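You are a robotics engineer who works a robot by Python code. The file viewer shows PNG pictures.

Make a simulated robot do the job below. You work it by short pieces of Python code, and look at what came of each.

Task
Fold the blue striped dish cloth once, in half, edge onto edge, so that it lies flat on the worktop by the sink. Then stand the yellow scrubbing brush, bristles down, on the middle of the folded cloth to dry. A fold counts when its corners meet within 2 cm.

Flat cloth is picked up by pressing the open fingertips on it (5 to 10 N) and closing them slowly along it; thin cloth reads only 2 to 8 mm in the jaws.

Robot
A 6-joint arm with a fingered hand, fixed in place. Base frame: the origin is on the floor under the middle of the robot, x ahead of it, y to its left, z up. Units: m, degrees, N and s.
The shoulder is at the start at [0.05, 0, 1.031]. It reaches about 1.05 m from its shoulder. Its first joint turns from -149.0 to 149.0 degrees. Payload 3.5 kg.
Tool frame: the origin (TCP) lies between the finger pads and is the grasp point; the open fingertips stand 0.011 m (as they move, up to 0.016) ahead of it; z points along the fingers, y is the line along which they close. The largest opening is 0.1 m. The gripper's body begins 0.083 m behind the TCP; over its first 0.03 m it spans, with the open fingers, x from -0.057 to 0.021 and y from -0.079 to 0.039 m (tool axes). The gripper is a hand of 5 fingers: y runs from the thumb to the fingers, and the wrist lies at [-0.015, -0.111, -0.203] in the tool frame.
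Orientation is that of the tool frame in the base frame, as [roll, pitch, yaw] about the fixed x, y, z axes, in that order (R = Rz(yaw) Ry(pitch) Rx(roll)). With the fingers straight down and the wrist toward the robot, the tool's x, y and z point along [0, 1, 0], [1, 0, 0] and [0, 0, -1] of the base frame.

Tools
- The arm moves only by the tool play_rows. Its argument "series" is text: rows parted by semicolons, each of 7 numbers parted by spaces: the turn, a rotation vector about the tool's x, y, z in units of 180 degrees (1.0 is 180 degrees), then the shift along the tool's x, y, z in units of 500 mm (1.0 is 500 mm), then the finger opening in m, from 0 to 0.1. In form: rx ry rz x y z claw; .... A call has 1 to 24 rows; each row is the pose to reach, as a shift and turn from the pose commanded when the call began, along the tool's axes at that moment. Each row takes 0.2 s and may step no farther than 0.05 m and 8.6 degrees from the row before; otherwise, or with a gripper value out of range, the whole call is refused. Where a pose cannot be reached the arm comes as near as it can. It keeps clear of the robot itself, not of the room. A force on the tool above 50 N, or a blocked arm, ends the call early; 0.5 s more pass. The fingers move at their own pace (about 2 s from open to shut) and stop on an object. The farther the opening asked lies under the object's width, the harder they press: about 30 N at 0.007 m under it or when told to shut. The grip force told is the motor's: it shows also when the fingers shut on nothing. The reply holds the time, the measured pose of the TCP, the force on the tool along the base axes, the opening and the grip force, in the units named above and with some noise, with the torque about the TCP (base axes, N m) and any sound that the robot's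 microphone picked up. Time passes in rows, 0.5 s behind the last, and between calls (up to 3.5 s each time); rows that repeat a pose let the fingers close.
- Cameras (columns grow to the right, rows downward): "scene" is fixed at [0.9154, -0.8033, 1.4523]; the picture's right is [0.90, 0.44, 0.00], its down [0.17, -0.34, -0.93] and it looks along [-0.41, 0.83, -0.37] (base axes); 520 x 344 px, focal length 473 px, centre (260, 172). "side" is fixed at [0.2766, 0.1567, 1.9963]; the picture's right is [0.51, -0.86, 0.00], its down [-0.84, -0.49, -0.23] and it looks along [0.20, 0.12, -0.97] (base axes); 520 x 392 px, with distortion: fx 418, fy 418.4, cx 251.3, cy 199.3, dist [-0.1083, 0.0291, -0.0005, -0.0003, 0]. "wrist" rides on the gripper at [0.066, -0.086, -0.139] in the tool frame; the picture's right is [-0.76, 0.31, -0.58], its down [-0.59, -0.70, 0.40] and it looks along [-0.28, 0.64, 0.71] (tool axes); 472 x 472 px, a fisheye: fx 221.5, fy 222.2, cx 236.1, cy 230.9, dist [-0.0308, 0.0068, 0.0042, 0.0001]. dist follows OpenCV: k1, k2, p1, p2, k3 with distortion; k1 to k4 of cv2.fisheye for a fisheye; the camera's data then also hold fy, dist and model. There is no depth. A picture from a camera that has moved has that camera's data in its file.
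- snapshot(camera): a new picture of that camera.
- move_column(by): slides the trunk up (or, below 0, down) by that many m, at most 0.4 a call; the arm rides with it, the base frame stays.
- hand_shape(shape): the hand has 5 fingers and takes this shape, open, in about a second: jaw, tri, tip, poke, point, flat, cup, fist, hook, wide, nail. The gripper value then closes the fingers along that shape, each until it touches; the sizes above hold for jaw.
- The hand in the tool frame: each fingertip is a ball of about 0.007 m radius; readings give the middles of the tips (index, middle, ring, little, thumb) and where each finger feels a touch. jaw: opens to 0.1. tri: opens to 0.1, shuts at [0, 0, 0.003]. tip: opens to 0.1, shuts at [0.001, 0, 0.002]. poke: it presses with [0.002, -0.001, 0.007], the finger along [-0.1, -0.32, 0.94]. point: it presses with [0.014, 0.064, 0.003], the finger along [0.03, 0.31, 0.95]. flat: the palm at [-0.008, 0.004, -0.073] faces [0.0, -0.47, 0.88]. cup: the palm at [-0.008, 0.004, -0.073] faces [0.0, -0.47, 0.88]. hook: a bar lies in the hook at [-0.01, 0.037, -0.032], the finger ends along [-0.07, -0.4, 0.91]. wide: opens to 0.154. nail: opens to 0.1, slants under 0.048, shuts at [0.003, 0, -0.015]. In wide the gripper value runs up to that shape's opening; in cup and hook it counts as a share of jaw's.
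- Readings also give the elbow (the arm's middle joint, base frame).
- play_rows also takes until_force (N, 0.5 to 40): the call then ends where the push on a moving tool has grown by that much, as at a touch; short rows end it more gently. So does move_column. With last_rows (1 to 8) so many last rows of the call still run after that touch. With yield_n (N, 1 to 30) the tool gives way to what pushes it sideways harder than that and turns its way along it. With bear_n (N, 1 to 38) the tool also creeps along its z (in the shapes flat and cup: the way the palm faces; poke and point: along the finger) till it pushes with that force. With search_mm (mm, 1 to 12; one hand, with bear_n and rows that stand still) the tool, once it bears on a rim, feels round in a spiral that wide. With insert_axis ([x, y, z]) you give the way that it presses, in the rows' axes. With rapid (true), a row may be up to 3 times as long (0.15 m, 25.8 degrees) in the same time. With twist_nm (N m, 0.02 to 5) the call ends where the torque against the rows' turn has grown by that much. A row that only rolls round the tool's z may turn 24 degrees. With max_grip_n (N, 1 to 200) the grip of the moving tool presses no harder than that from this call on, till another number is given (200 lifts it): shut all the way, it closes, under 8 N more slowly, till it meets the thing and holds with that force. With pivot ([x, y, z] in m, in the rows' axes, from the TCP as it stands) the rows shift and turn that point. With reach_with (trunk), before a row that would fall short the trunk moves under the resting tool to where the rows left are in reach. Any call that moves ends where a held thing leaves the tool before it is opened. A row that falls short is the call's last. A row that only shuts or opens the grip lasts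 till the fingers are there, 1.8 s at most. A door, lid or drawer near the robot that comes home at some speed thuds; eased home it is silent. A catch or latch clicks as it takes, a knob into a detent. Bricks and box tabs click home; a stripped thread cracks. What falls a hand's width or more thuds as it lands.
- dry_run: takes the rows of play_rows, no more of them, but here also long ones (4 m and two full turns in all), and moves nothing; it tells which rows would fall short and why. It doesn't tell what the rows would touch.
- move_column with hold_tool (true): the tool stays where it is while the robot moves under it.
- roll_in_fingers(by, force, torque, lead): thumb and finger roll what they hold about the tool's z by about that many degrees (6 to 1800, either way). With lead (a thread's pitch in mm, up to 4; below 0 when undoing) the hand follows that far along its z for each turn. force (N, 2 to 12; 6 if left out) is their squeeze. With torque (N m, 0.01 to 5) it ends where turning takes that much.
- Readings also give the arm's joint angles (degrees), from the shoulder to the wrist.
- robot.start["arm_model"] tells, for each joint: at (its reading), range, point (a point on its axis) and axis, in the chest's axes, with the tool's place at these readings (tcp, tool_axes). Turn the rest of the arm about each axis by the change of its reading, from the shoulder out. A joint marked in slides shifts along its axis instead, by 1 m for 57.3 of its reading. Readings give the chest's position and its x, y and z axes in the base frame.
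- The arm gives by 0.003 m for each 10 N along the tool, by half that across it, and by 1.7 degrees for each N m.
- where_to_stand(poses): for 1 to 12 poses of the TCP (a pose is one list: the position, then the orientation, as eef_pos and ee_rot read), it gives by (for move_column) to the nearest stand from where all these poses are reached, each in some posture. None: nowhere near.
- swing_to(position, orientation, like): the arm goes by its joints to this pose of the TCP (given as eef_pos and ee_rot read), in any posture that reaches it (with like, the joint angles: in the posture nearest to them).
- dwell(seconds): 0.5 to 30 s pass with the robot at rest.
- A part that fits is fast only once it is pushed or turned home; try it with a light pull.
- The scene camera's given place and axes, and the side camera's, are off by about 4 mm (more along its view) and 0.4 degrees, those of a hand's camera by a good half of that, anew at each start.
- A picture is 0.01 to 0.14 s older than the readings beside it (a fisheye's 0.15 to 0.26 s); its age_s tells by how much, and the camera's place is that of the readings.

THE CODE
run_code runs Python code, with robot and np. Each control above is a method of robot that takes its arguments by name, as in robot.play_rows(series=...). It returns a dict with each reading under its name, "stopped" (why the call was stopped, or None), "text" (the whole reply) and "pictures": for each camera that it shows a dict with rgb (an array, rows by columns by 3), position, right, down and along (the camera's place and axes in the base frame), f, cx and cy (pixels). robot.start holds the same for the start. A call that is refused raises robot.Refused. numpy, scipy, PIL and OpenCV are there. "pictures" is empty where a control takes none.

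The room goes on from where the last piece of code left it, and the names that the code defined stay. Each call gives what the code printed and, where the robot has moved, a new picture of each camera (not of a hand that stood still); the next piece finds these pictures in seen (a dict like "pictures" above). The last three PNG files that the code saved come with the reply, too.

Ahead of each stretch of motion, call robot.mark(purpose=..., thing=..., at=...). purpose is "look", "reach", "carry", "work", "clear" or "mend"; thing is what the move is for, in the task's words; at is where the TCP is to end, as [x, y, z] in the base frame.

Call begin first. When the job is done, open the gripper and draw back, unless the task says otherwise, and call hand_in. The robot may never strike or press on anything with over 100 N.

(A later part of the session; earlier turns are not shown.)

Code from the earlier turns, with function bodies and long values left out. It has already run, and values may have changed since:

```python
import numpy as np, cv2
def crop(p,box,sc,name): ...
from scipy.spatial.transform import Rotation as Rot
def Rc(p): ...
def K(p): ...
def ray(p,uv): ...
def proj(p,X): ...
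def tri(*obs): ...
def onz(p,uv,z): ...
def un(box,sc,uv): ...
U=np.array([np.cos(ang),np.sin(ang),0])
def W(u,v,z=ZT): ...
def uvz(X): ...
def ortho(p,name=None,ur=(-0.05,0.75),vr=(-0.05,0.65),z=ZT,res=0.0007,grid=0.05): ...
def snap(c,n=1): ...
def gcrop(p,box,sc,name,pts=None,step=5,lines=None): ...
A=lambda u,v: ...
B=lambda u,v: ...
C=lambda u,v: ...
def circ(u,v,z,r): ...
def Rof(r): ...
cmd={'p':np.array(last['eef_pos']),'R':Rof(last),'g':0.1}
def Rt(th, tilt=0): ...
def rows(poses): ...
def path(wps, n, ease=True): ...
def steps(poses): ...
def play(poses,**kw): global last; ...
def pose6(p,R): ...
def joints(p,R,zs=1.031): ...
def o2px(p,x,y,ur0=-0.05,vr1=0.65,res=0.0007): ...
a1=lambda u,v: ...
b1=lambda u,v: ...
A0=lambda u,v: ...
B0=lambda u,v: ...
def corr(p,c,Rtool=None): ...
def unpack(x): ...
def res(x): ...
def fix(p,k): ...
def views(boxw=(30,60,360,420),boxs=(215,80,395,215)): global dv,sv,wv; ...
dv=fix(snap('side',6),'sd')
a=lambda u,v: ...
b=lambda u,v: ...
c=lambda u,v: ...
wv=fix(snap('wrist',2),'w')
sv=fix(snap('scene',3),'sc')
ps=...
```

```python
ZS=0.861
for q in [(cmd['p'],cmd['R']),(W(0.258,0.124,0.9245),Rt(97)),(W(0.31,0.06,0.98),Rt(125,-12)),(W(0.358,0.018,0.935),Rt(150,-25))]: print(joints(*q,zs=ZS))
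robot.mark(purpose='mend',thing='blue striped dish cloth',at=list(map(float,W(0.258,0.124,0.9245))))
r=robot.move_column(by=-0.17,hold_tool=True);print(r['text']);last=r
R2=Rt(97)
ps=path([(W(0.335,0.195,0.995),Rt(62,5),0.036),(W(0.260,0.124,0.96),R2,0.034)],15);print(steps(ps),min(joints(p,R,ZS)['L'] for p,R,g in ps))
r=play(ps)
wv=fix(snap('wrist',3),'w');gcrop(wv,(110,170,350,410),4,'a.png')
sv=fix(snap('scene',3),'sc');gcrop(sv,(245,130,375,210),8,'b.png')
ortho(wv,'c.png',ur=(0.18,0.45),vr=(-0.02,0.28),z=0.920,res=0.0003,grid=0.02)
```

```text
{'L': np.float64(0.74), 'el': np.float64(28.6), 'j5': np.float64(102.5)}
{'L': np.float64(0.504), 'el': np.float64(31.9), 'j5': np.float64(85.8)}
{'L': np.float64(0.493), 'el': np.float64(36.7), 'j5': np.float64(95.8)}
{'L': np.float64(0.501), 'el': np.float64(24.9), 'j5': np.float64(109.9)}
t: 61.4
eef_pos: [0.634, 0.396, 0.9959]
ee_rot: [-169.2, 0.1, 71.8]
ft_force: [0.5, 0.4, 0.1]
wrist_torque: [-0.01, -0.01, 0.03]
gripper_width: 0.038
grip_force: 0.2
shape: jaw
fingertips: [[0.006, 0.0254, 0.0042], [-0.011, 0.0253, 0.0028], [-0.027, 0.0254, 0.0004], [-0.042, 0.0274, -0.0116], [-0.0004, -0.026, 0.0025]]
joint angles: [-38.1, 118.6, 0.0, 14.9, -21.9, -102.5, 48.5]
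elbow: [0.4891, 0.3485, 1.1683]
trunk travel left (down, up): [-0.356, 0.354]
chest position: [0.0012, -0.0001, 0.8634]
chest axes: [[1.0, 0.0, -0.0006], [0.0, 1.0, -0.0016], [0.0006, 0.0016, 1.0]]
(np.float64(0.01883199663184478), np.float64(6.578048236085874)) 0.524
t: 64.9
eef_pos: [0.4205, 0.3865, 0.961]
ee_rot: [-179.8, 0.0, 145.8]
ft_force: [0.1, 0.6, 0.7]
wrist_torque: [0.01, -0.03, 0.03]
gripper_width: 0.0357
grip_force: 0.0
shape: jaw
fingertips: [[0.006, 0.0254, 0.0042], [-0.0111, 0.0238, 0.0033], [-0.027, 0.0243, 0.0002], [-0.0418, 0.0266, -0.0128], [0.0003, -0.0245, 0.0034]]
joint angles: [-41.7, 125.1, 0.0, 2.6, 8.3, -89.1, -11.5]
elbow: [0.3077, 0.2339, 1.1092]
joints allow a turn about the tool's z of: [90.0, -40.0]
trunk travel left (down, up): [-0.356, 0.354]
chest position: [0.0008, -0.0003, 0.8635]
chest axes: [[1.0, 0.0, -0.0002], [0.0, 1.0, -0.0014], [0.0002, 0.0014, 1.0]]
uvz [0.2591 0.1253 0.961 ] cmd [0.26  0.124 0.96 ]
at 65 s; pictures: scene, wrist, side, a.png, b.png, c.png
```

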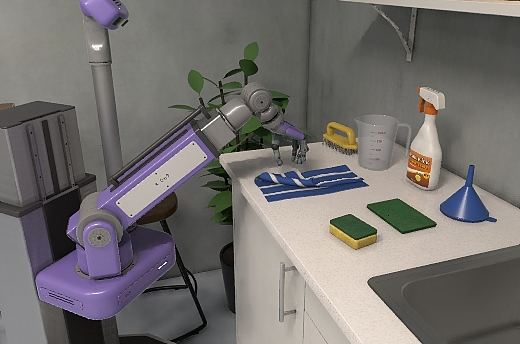

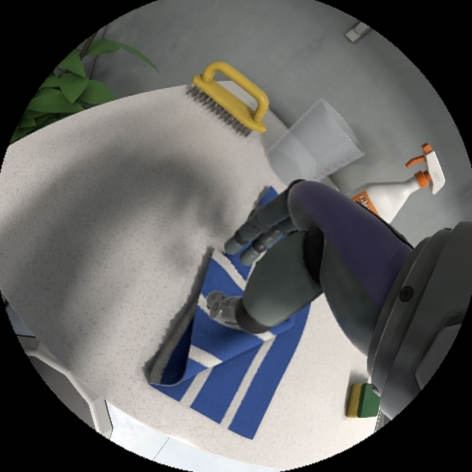

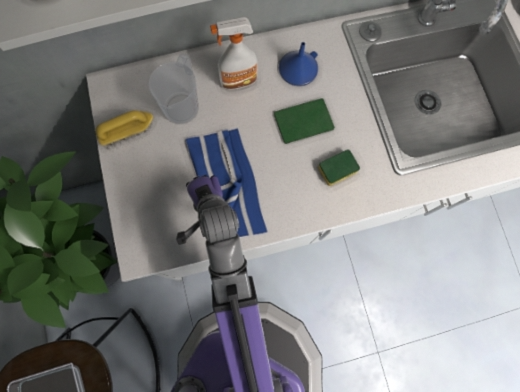

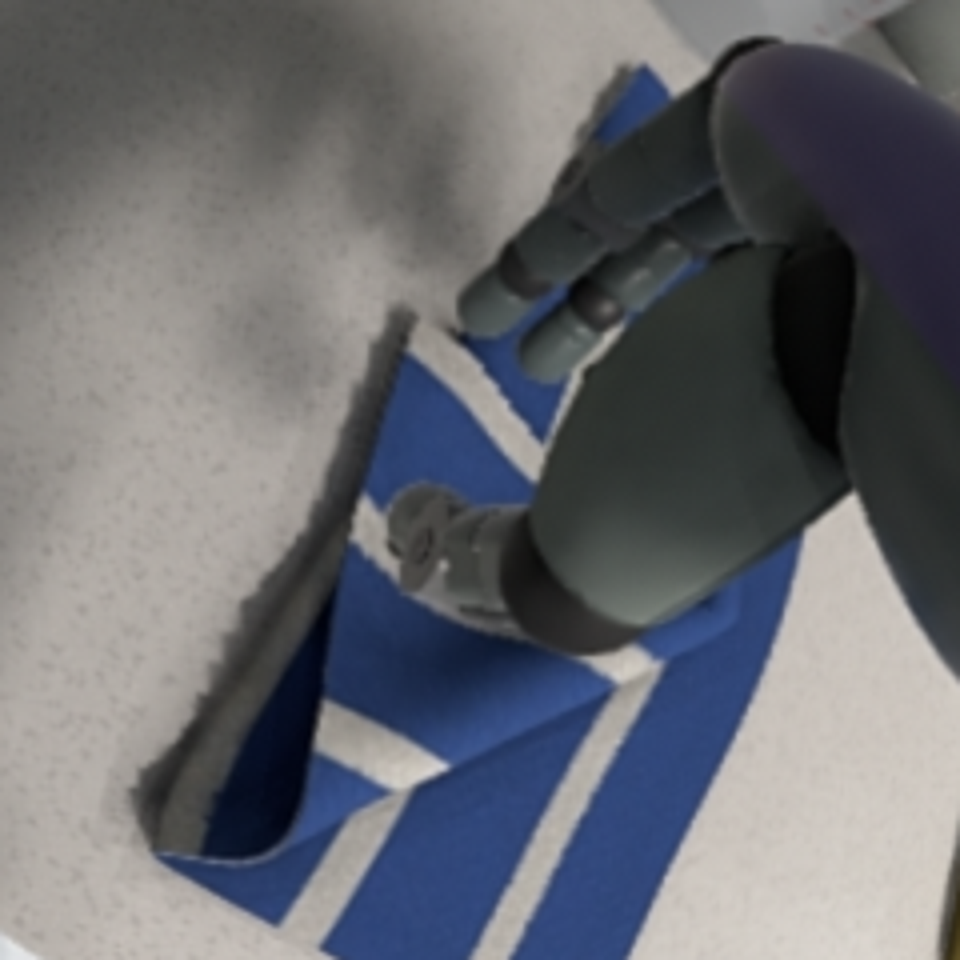

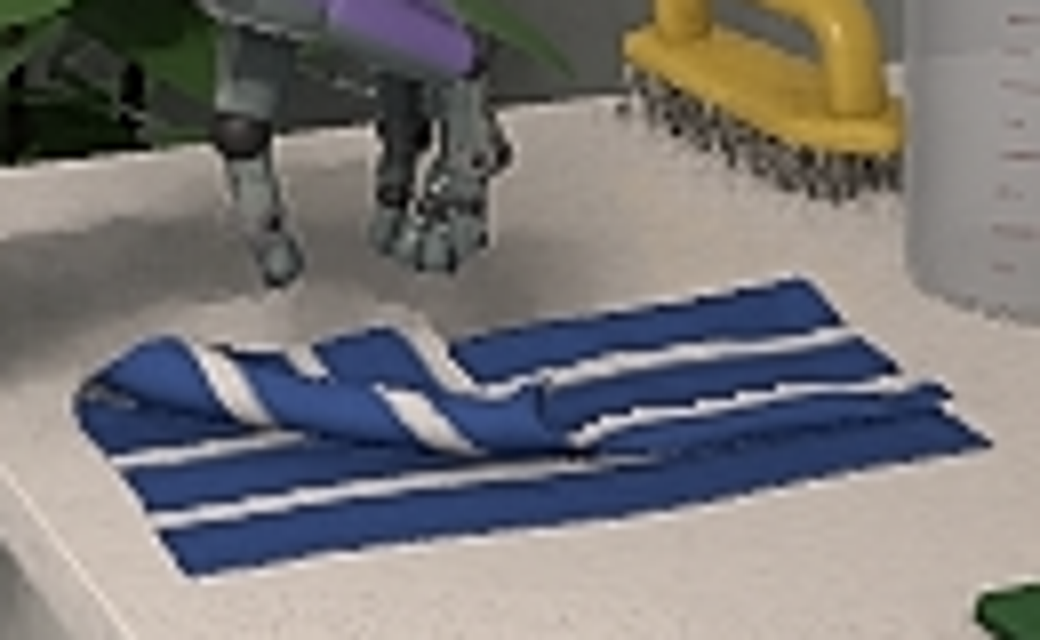

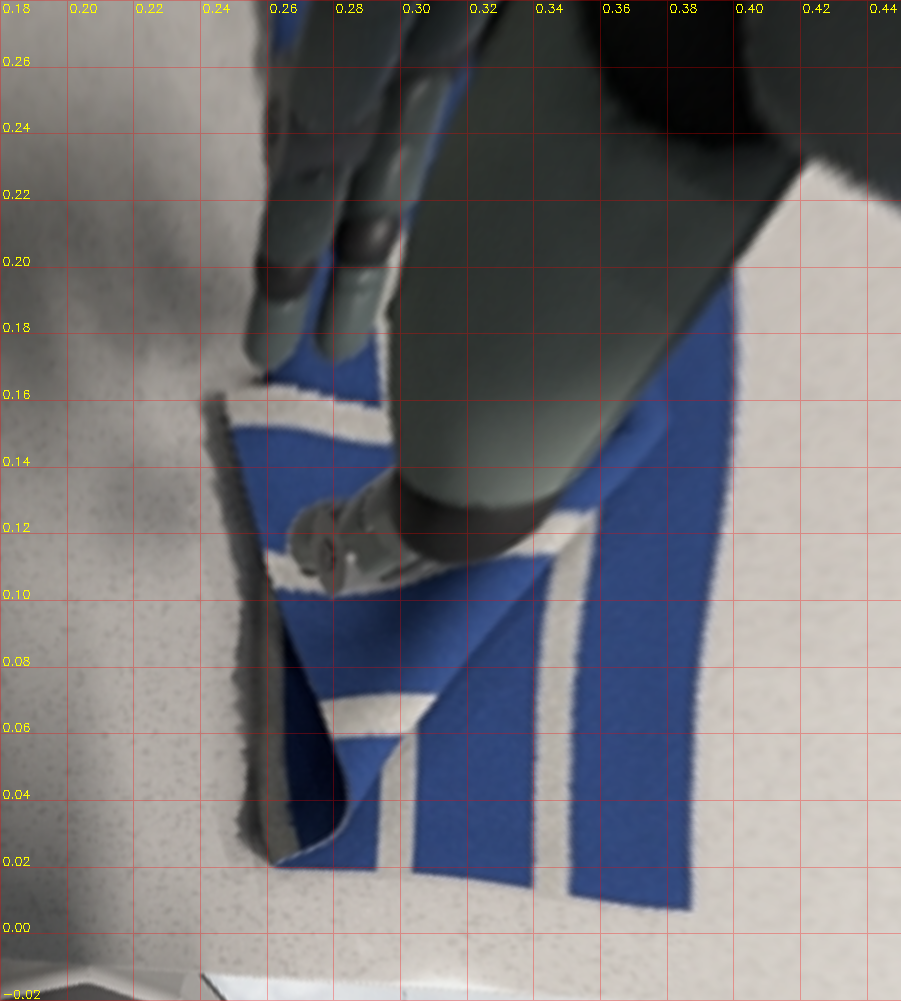

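```python
cmd.update(p=np.array(last['eef_pos']),R=Rof(last))
R2=Rt(95);p2=W(0.266,0.132,0.9242);ey=R2.apply([0,1,0])
robot.mark(purpose='mend',thing='blue striped dish cloth',at=list(map(float,p2-ey*0.016)))
ps=path([(W(0.266,0.132,0.94),R2,0.034),(p2,R2,0.034)],7)+[(p2,R2,0.034)]
ps+=[(p2-ey*0.016*i/9,R2,0.034*(1-i/9)) for i in range(1,10)]+[(p2-ey*0.016,R2,0.0)]*3
r=play(ps,max_grip_n=15)
wv=fix(snap('wrist',2),'w');gcrop(wv,(130,200,330,400),5,'b.png')
sv=fix(snap('scene',3),'sc');gcrop(sv,(245,130,375,210),8,'c.png')
```

```text
t: 69.1
eef_pos: [0.4201, 0.3749, 0.9251]
ee_rot: [179.8, 0.0, 144.2]
ft_force: [0.1, -0.5, -0.7]
mean force: [0.32, 0.2, -0.07]
wrist_torque: [0.01, 0.03, -0.03]
gripper_width: 0.0128
grip_force: 14.6
shape: jaw
fingertips: [[0.0064, 0.0145, 0.0025], [-0.01, 0.0108, 0.0017], [-0.0274, 0.0088, 0.0004], [-0.0417, 0.0112, -0.012], [0.0029, 0.0, -0.0017]]
joint angles: [-40.8, 122.2, 0.0, 0.9, 8.3, -85.8, -11.4]
elbow: [0.3059, 0.2176, 1.0803]
joints allow a turn about the tool's z of: [90.0, -40.0]
trunk travel left (down, up): [-0.356, 0.354]
chest position: [0.0008, -0.0003, 0.8635]
chest axes: [[1.0, 0.0, -0.0002], [0.0, 1.0, -0.0014], [0.0002, 0.0014, 1.0]]
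uvz [0.2664 0.1163 0.9251] cmd [0.2674 0.1161 0.9242]
at 69 s; pictures: scene, wrist, side, b.png, c.png
```

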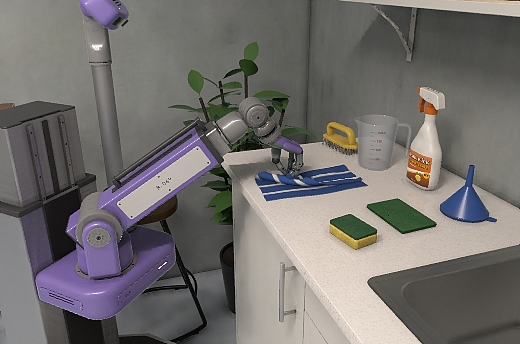

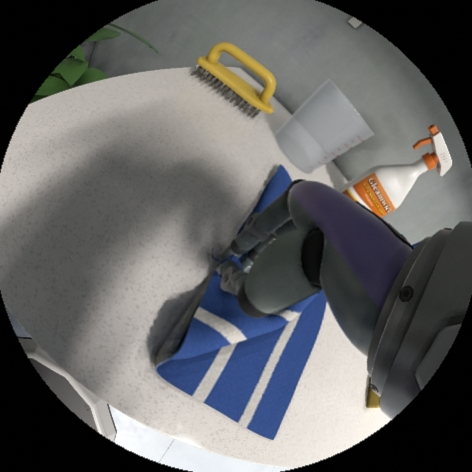

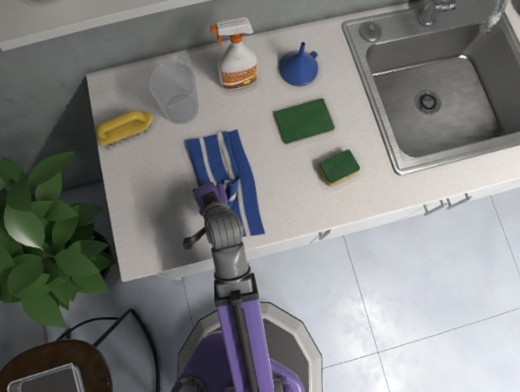

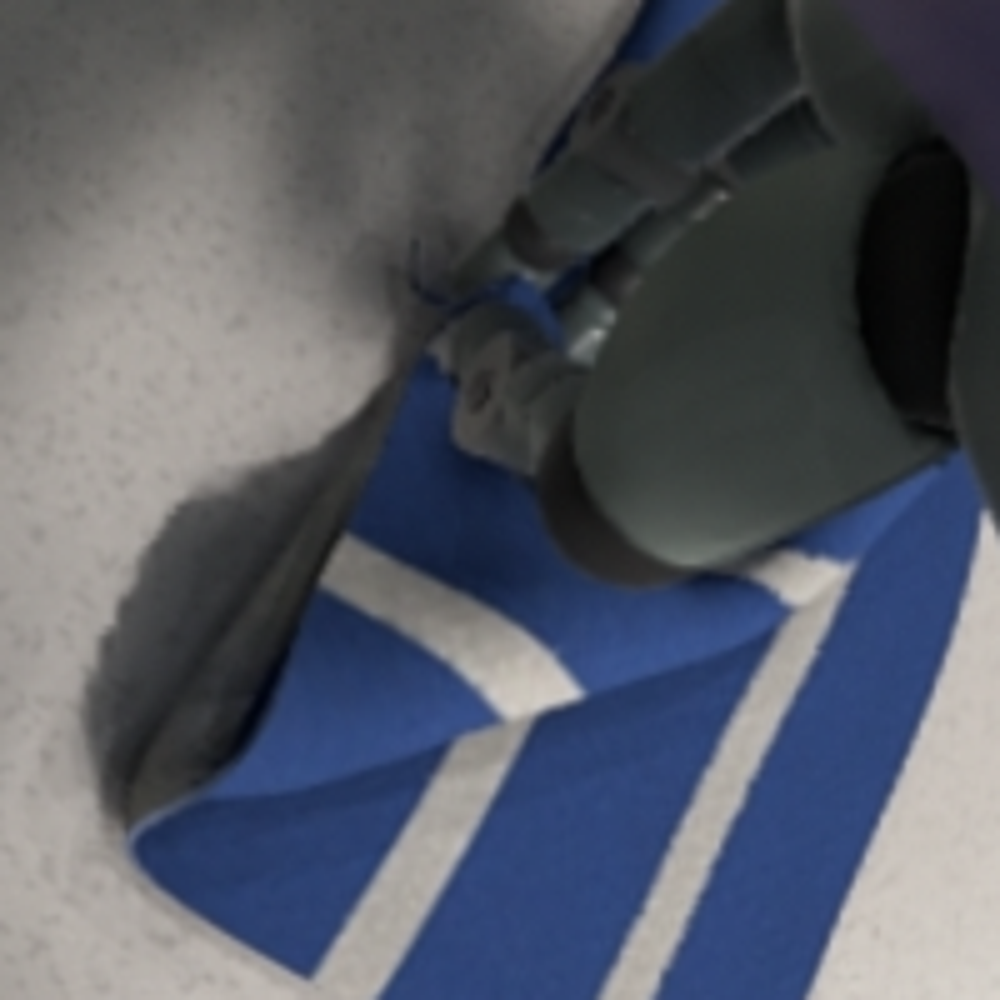

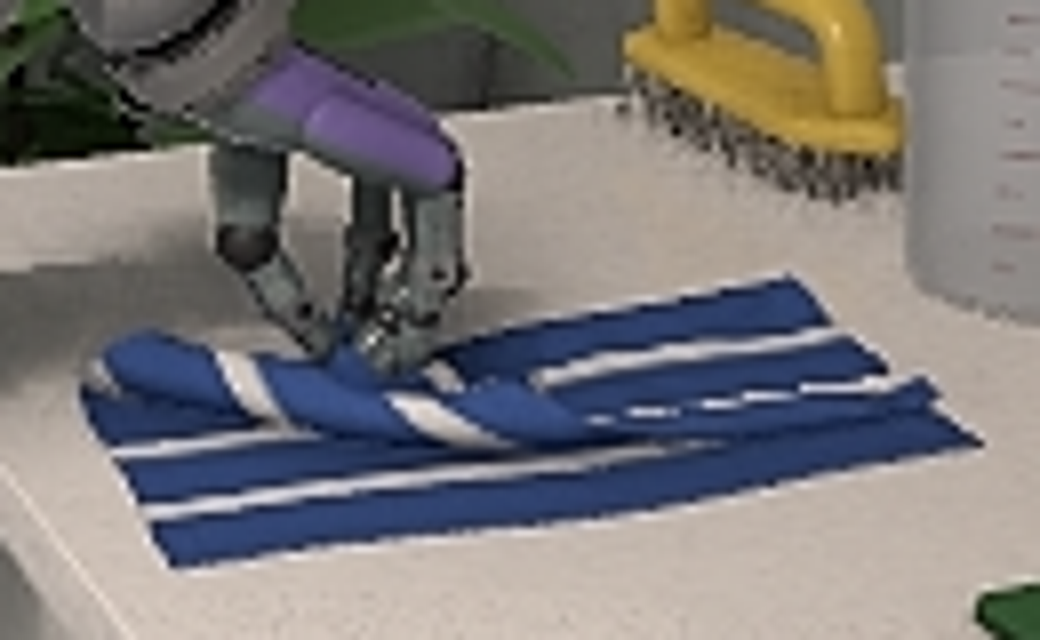

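```python
robot.mark(purpose='work',thing='blue striped dish cloth',at=list(map(float,W(0.358,0.02,0.935))))
ps=path([(W(0.269,0.113,0.944),Rt(98,-2),0)],5)
r=play(ps)
wv=fix(snap('wrist',2),'w');gcrop(wv,(130,150,350,450),4,'b.png')
sv=fix(snap('scene',3),'sc');gcrop(sv,(245,130,375,210),8,'c.png')
```

```text
t: 70.8
eef_pos: [0.4192, 0.3724, 0.9452]
ee_rot: [178.2, -0.3, 146.8]
ft_force: [0.4, 0.0, 0.3]
wrist_torque: [0.01, 0.02, -0.03]
gripper_width: 0.0082
grip_force: 14.8
shape: jaw
fingertips: [[0.0056, 0.0125, 0.0024], [-0.0107, 0.0082, 0.0029], [-0.0274, 0.0055, 0.0002], [-0.0418, 0.0082, -0.0122], [0.0029, 0.0, -0.0017]]
joint angles: [-39.5, 124.3, 0.0, 1.1, 11.0, -86.8, -14.1]
elbow: [0.3046, 0.2085, 1.0871]
joints allow a turn about the tool's z of: [90.0, -40.0]
trunk travel left (down, up): [-0.356, 0.354]
chest position: [0.0008, -0.0003, 0.8635]
chest axes: [[1.0, 0.0, -0.0002], [0.0, 1.0, -0.0014], [0.0002, 0.0014, 1.0]]
uvz [0.2674 0.1139 0.9452] cmd [0.269 0.113 0.944]
at 71 s; pictures: scene, wrist, side, b.png, c.png
```

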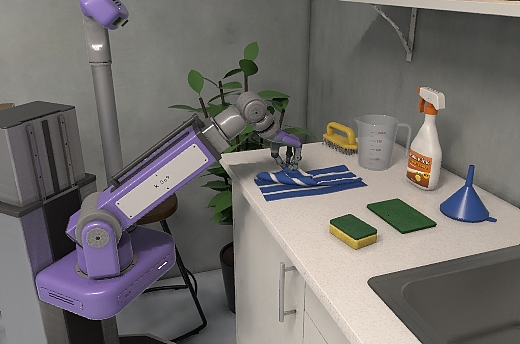

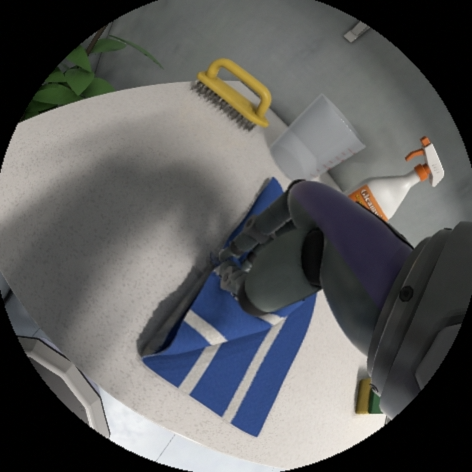

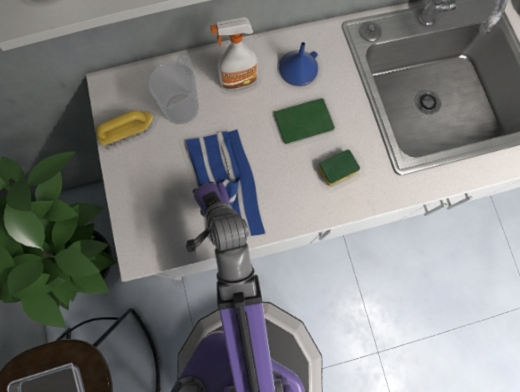

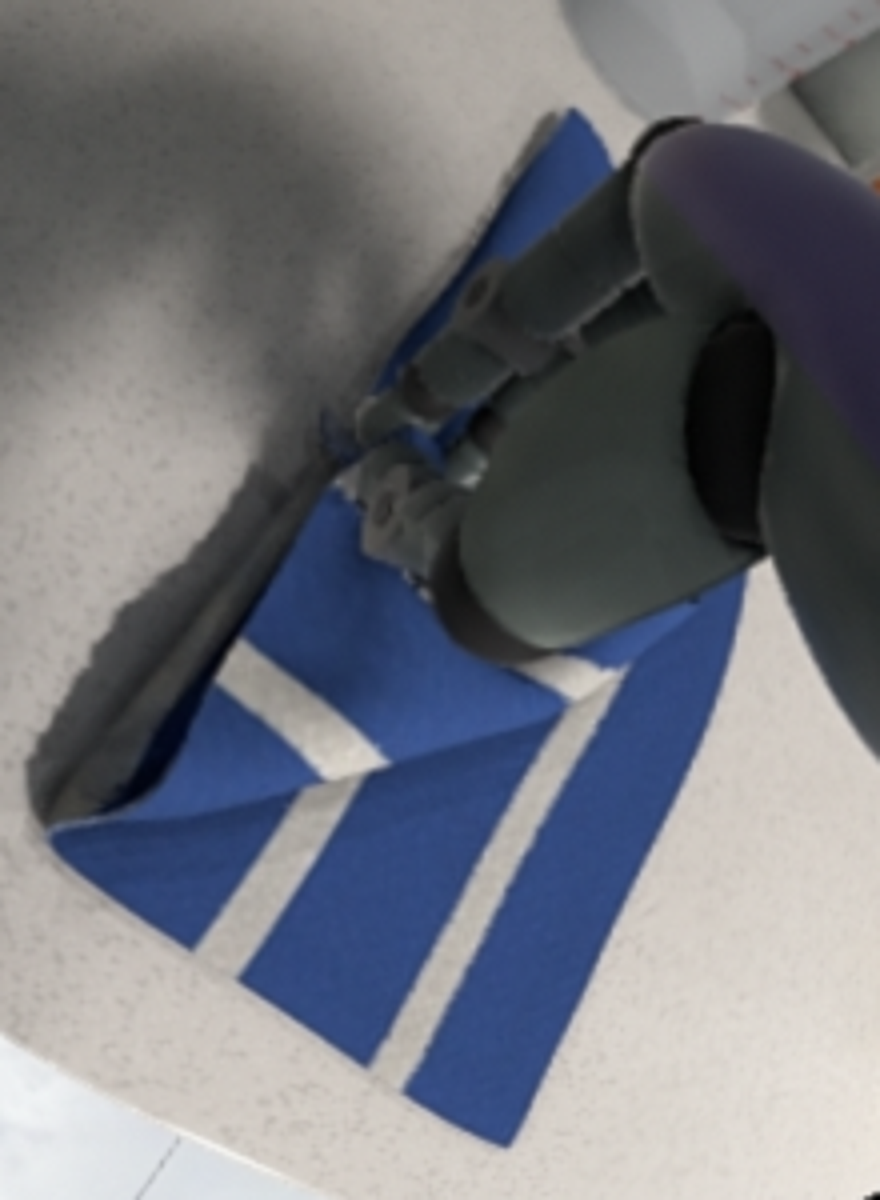

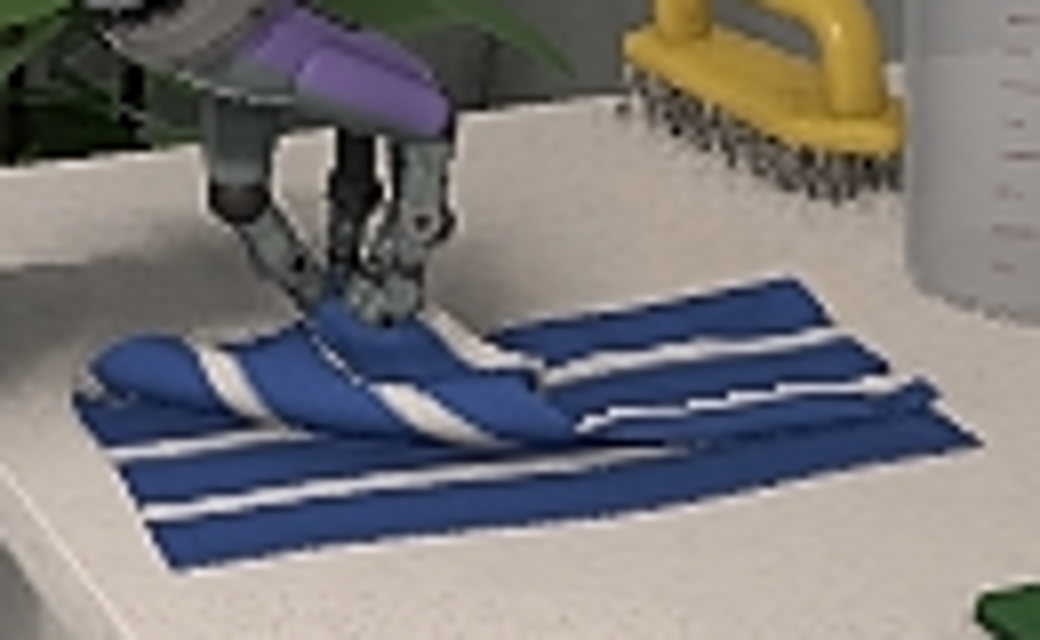

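```python
wv=fix(snap('wrist',6),'w');q=dict(wv);q['rgb']=(255*np.clip(wv['rgb']/190.,0,1)**0.6).astype(np.uint8)
gcrop(q,(165,205,275,325),9,'a.png')
dv=fix(snap('side',4),'sd');gcrop(dv,(170,120,280,250),8,'b.png')
gcrop(q,(130,160,300,380),5,'c.png',lines=[np.array([W(0.255,v,0.916) for v in np.linspace(0.02,0.315,20)])])
```

```text
at 71 s; pictures: a.png, b.png, c.png
```

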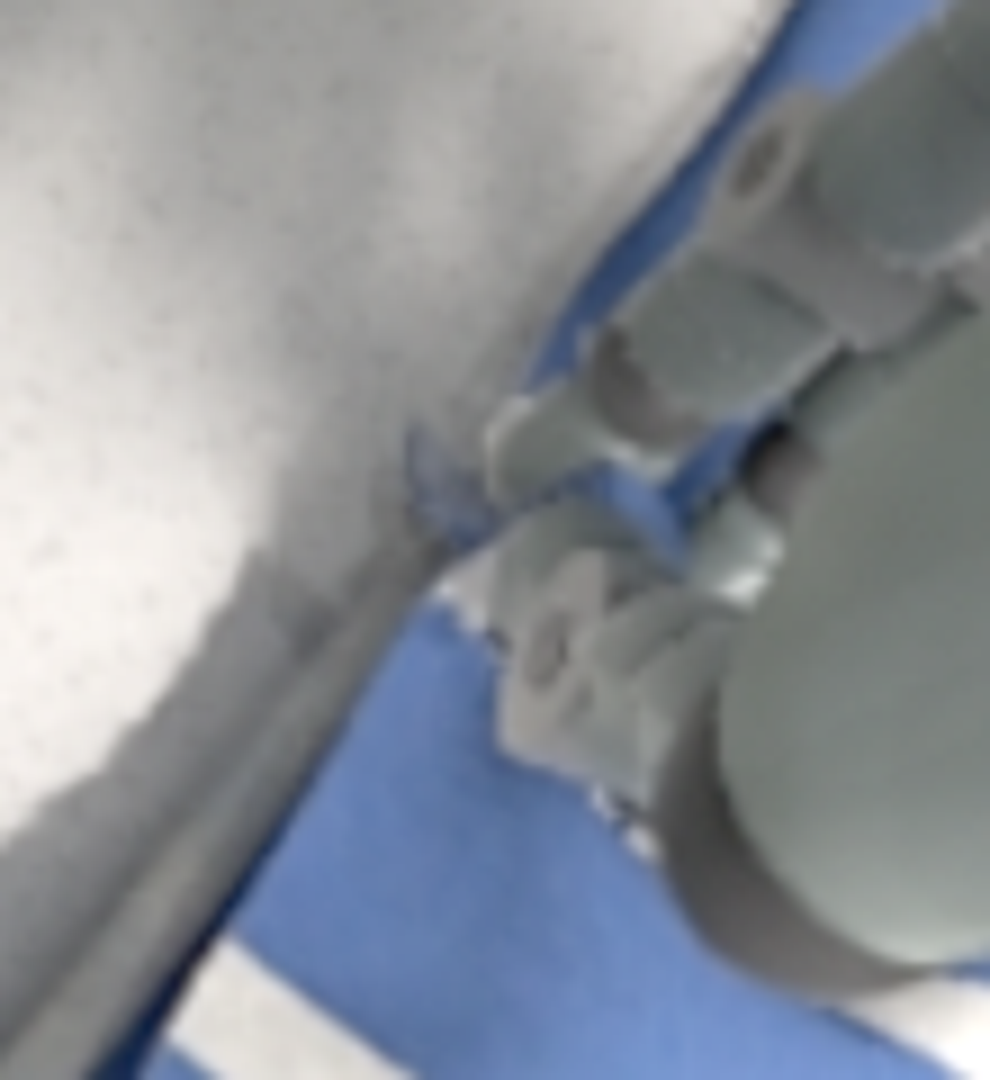

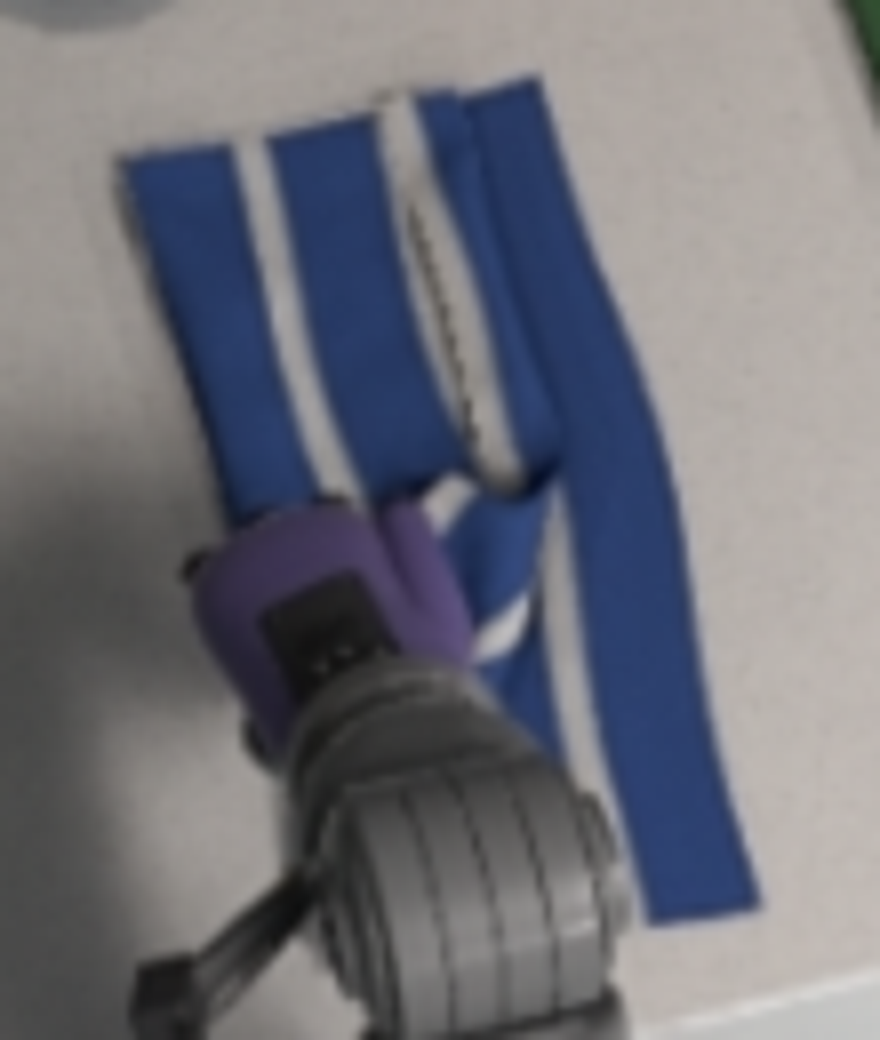

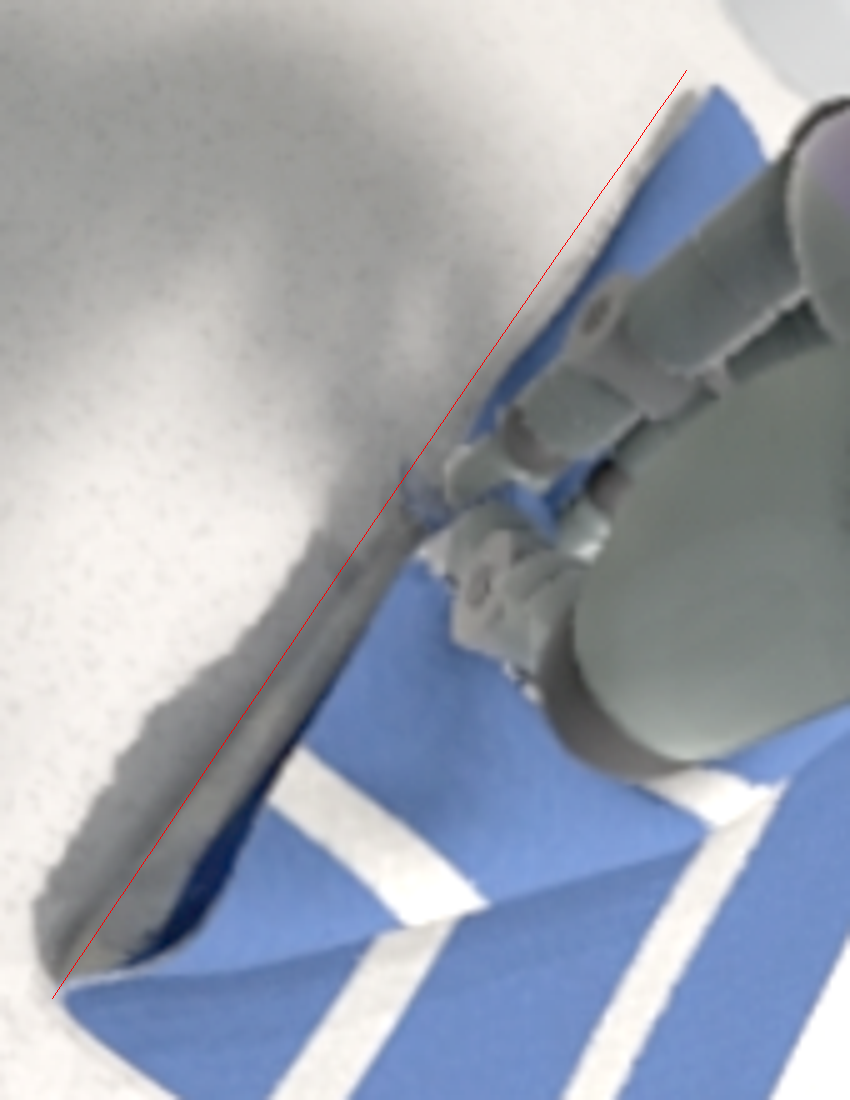

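```python
ps=path([(W(0.282,0.097,0.968),Rt(108,-5),0),(W(0.312,0.065,0.978),Rt(125,-12),0)],8);print(steps(ps),min(joints(p,R,0.8635)['L'] for p,R,g in ps))
r=play(ps)
wv=fix(snap('wrist',2),'w');gcrop(wv,(110,130,380,440),3,'b.png')
sv=fix(snap('scene',3),'sc');gcrop(sv,(245,130,375,210),8,'c.png')
```

```text
(np.float64(0.011853947272706254), np.float64(4.69312771256045)) 0.494
t: 72.9
eef_pos: [0.4193, 0.3074, 0.9795]
ee_rot: [168.1, 0.0, 174.2]
ft_force: [0.6, 0.2, -0.1]
wrist_torque: [0.0, 0.01, 0.01]
gripper_width: 0.0081
grip_force: 14.9
shape: jaw
fingertips: [[0.0056, 0.0125, 0.0024], [-0.0107, 0.0082, 0.0029], [-0.0274, 0.0055, 0.0002], [-0.0418, 0.0082, -0.0122], [0.0029, 0.0, -0.0017]]
joint angles: [-22.6, 126.1, 0.0, 0.9, 41.7, -95.4, -45.5]
elbow: [0.3453, 0.1225, 1.0993]
joints allow a turn about the tool's z of: [10.0, -10.0]
trunk travel left (down, up): [-0.356, 0.354]
chest position: [0.0009, -0.0005, 0.8635]
chest axes: [[1.0, 0.0, -0.0003], [0.0, 1.0, -0.0012], [0.0003, 0.0012, 1.0]]
uvz [0.3101 0.0649 0.9795] cmd [0.312 0.065 0.978]
at 73 s; pictures: scene, wrist, side, b.png, c.png
```

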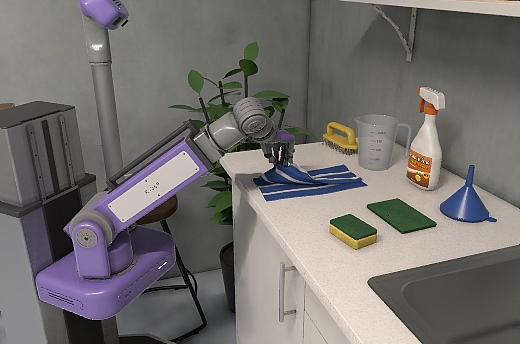

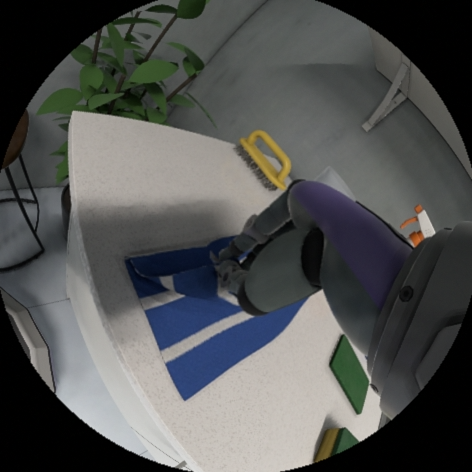

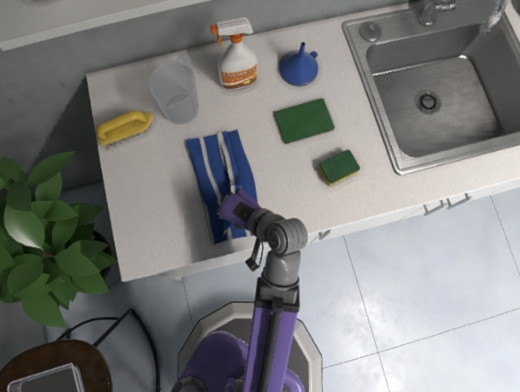

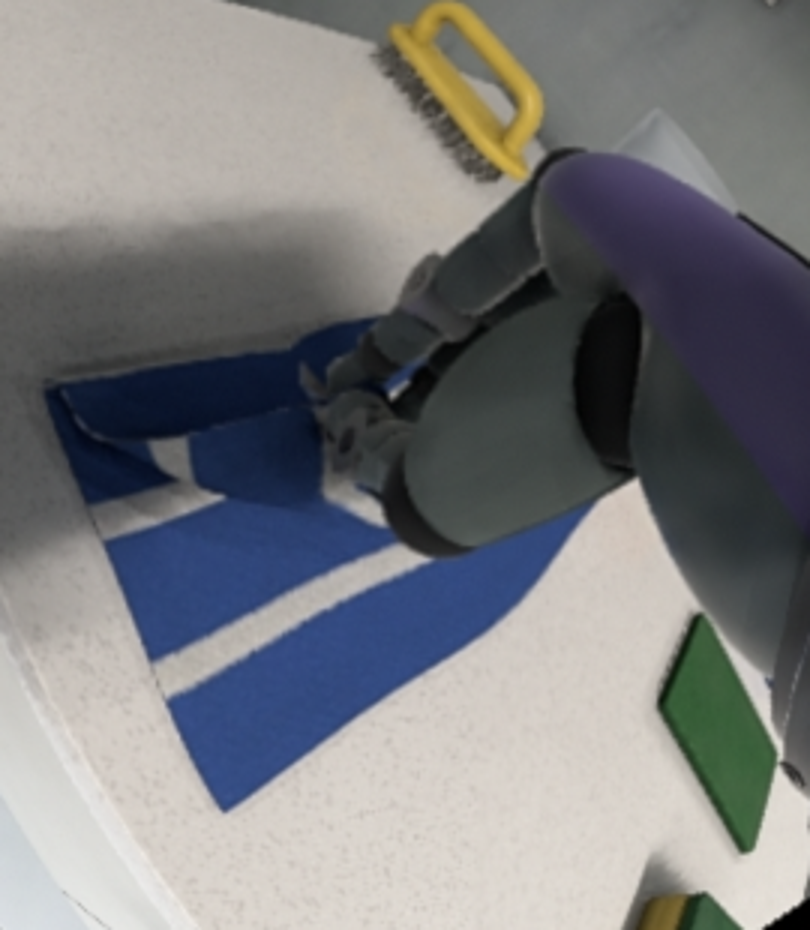

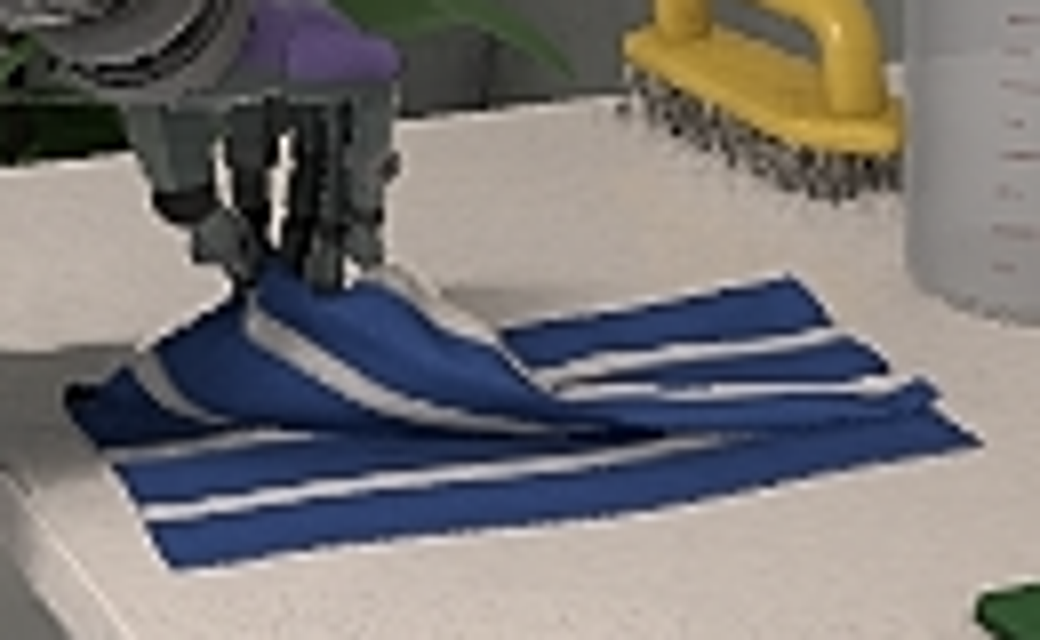

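```python
print(uvz(onz(wv,un((110,130),3,(225,812)),0.911)),uvz(onz(sv,un((245,130),8,(172,572)),0.911)))
print('stripe',uvz(onz(wv,un((110,130),3,(168,698)),0.911)),'fold end',uvz(onz(wv,un((110,130),3,(45,385)),0.914)))
ortho(wv,'c.png',ur=(0.2,0.45),vr=(-0.04,0.2),z=0.911,res=0.0003,grid=0.02)
R3=Rt(152,-25)
ps=path([(W(0.342,0.036,0.96),Rt(142,-20),0),(W(0.352,0.022,0.932),R3,0)],9);print(steps(ps),[joints(p,R,0.8635) for p,R,g in ps[::4]])
print(robot.dry_run(series=rows(ps+[(W(0.42,0.022,0.93),Rt(140,-5),0.03)]))['text'])
```

```text
[0.3902 0.0017 0.911 ] [0.3905 0.0018 0.911 ]
stripe [0.3519 0.008  0.911 ] fold end [0.2516 0.0191 0.914 ]
(np.float64(0.010934584489793946), np.float64(4.386958291070664)) [{'L': np.float64(0.495), 'el': np.float64(35.6), 'j5': np.float64(96.0)}, {'L': np.float64(0.499), 'el': np.float64(30.6), 'j5': np.float64(103.5)}, {'L': np.float64(0.504), 'el': np.float64(24.1), 'j5': np.float64(110.3)}]
would fall short: row 4, 5, 6, 7, 8, 9, 10 (row 4: the arm would meet the robot's body; short by 0.01 m and 4.0 degrees; no clear posture reaches the last pose from here; with reach_with the robot looks for a place from which the rows are in reach)
fingertips at the last pose, as now bent (base frame): [[0.467, 0.215, 0.928], [0.484, 0.213, 0.927], [0.5, 0.213, 0.93], [0.515, 0.217, 0.942], [0.473, 0.203, 0.932]]
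at 73 s; pictures: scene, wrist, side, c.png
```

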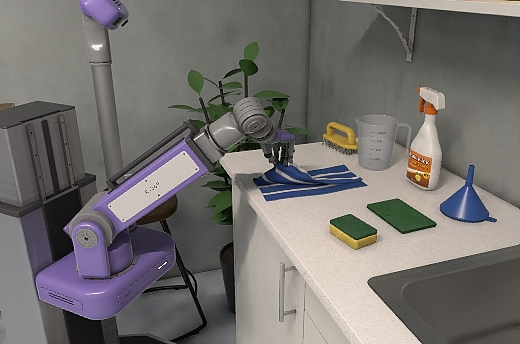

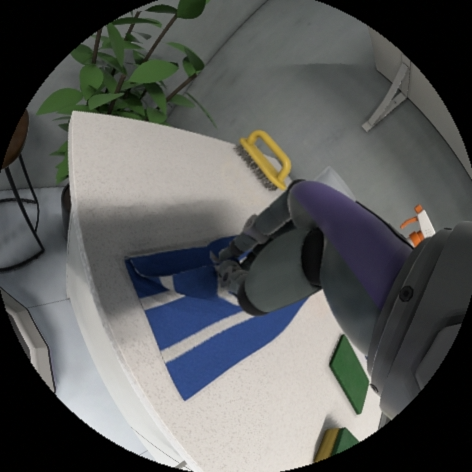

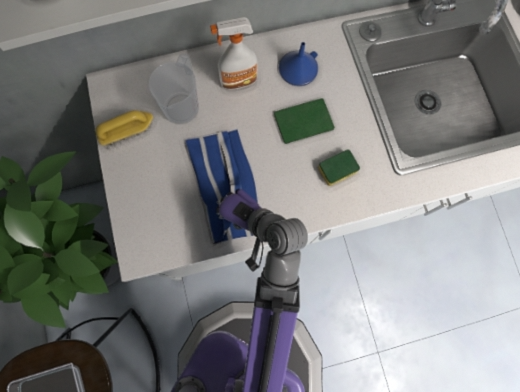

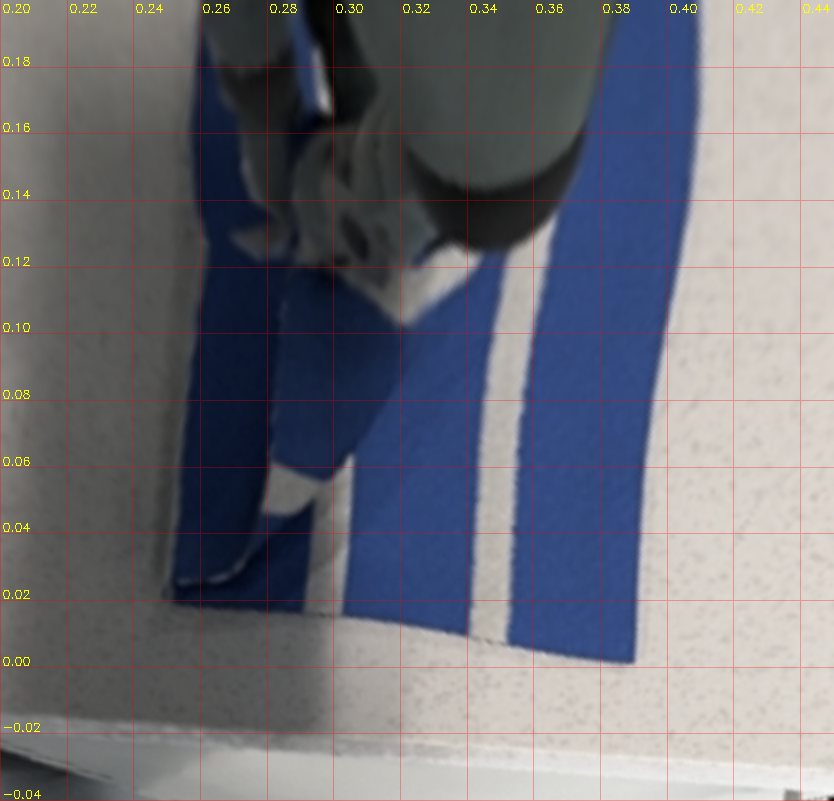

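```python
for th,t in [(125,-20),(130,-25),(130,-15),(122,-25),(135,-30),(118,-15)]:
    ps=path([(W(0.338,0.036,0.96),Rt((125+th)/2,(t-12)/2),0),(W(0.349,0.019,0.932),Rt(th,t),0)],9)
    print(th,t,min(joints(p,R,0.8635)['L'] for p,R,g in ps),robot.dry_run(series=rows(ps))['text'].split('\n')[0])
```

```text
125 -20 0.433 would fall short: row 4, 5, 6, 7, 8, 9 (row 4: joint 3 at its end (1 is at the shoulder); short by 0.012 m and 1.0 degrees; the last pose is in reach with the trunk moved by -0.1 m; with reach_with the robot looks for a place from which the rows are in reach)
130 -25 0.436 would fall short: row 4, 5, 6, 7, 8, 9 (row 4: joint 3 at its end (1 is at the shoulder); short by 0.013 m and 2.0 degrees; the last pose is in reach with the trunk moved by -0.1 m; with reach_with the robot looks for a place from which the rows are in reach)
130 -15 0.456 would fall short: row 5, 6, 7, 8, 9 (row 5: joint 3 at its end (1 is at the shoulder); short by 0.012 m and 1.0 degrees; the last pose is in reach with the trunk moved by -0.15 m; with reach_with the robot looks for a place from which the rows are in reach)
122 -25 0.413 would fall short: row 3, 4, 5, 6, 7, 8, 9 (row 3: joint 3 at its end (1 is at the shoulder); short by 0.007 m and 1.0 degrees; the last pose is in reach with the trunk moved by -0.15 m; with reach_with the robot looks for a place from which the rows are in reach)
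135 -30 0.442 would fall short: row 3, 4, 5, 6, 7, 8, 9 (row 3: joint 3 at its end (1 is at the shoulder); short by 0.006 m and 1.0 degrees; the last pose is in reach with the trunk moved by -0.25 m; with reach_with the robot looks for a place from which the rows are in reach)
118 -15 0.428 would fall short: row 4, 5, 6, 7, 8, 9 (row 4: joint 3 at its end (1 is at the shoulder); short by 0.013 m and 1.0 degrees; the last pose is in reach with the trunk moved by -0.1 m; with reach_with the robot looks for a place from which the rows are in reach)
at 73 s; pictures: scene, wrist, side
```

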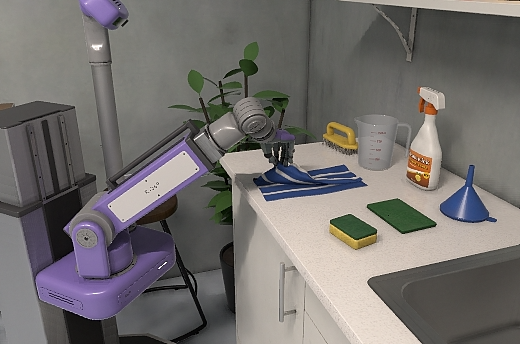

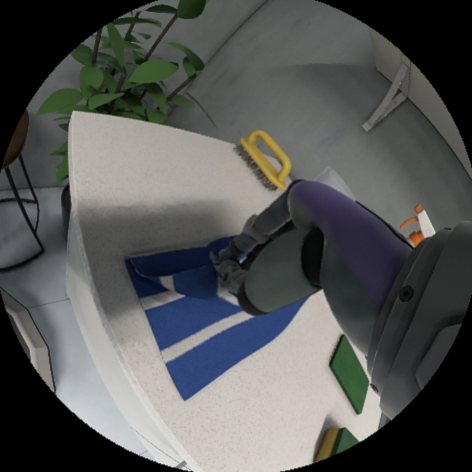

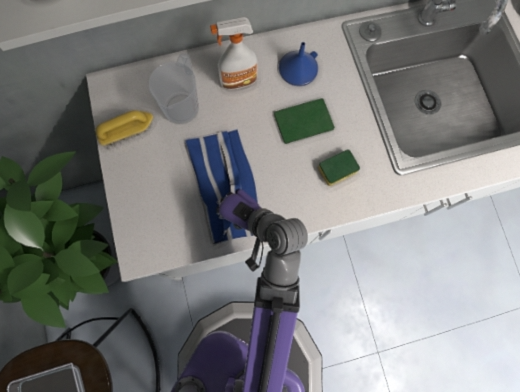

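```python
def Rt3(th,tilt=0,lean=0): return Rot.from_rotvec(np.radians(lean)*U)*Rt(th,tilt)   # lean>0: fingers point away from the robot
pf=W(0.349,0.019,0.928)
for th in (130,140,150,165):
  for t in (5,-10,-25):
    for ln in (0,15):
        R=Rt3(th,t,ln)
        r=robot.where_to_stand(poses=[pose6(pf,R)])
        print(th,t,ln,joints(pf,R,0.8635),r['text'][:120].replace('\n',' '))
```

```text
130 5 0 {'L': np.float64(0.496), 'el': np.float64(33.9), 'j5': np.float64(107.5)} by: None
130 5 15 {'L': np.float64(0.444), 'el': np.float64(34.7), 'j5': np.float64(96.8)} by: None
130 -10 0 {'L': np.float64(0.464), 'el': np.float64(31.9), 'j5': np.float64(100.9)} by: None
130 -10 15 {'L': np.float64(0.417), 'el': np.float64(30.6), 'j5': np.float64(91.3)} by: None
130 -25 0 {'L': np.float64(0.434), 'el': np.float64(27.6), 'j5': np.float64(94.7)} by: -0.1
130 -25 15 {'L': np.float64(0.396), 'el': np.float64(24.2), 'j5': np.float64(87.2)} by: -0.2
140 5 0 {'L': np.float64(0.509), 'el': np.float64(32.9), 'j5': np.float64(111.3)} by: None
140 5 15 {'L': np.float64(0.459), 'el': np.float64(34.0), 'j5': np.float64(101.1)} by: None
140 -10 0 {'L': np.float64(0.486), 'el': np.float64(30.3), 'j5': np.float64(106.3)} by: None
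140 -10 15 {'L': np.float64(0.441), 'el': np.float64(29.6), 'j5': np.float64(97.6)} by: None
140 -25 0 {'L': np.float64(0.463), 'el': np.float64(25.8), 'j5': np.float64(101.8)} by: None
140 -25 15 {'L': np.float64(0.428), 'el': np.float64(23.2), 'j5': np.float64(95.4)} by: None
150 5 0 {'L': np.float64(0.523), 'el': np.float64(31.9), 'j5': np.float64(115.3)} by: None
150 5 15 {'L': np.float64(0.475), 'el': np.float64(33.3), 'j5': np.float64(105.5)} by: None
150 -10 0 {'L': np.float64(0.508), 'el': np.float64(28.9), 'j5': np.float64(111.9)} by: None
150 -10 15 {'L': np.float64(0.465), 'el': np.float64(28.7), 'j5': np.float64(103.9)} by: None
150 -25 0 {'L': np.float64(0.492), 'el': np.float64(24.1), 'j5': np.float64(108.8)} by: None
150 -25 15 {'L': np.float64(0.46), 'el': np.float64(22.5), 'j5': np.float64(103.2)} by: None
165 5 0 {'L': np.float64(0.543), 'el': np.float64(30.6), 'j5': np.float64(121.5)} by: None
165 5 15 {'L': np.float64(0.497), 'el': np.float64(32.4), 'j5': np.float64(112.2)} by: None
165 -10 0 {'L': np.float64(0.54), 'el': np.float64(27.0), 'j5': np.float64(120.5)} by: 0.3
165 -10 15 {'L': np.float64(0.5), 'el': np.float64(27.7), 'j5': np.float64(113.1)} by: None
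165 -25 0 {'L': np.float64(0.535), 'el': np.float64(22.1), 'j5': np.float64(119.1)} by: 0.3
165 -25 15 {'L': np.float64(0.505), 'el': np.float64(21.9), 'j5': np.float64(114.1)} by: None
at 73 s; pictures: scene, wrist, side
```

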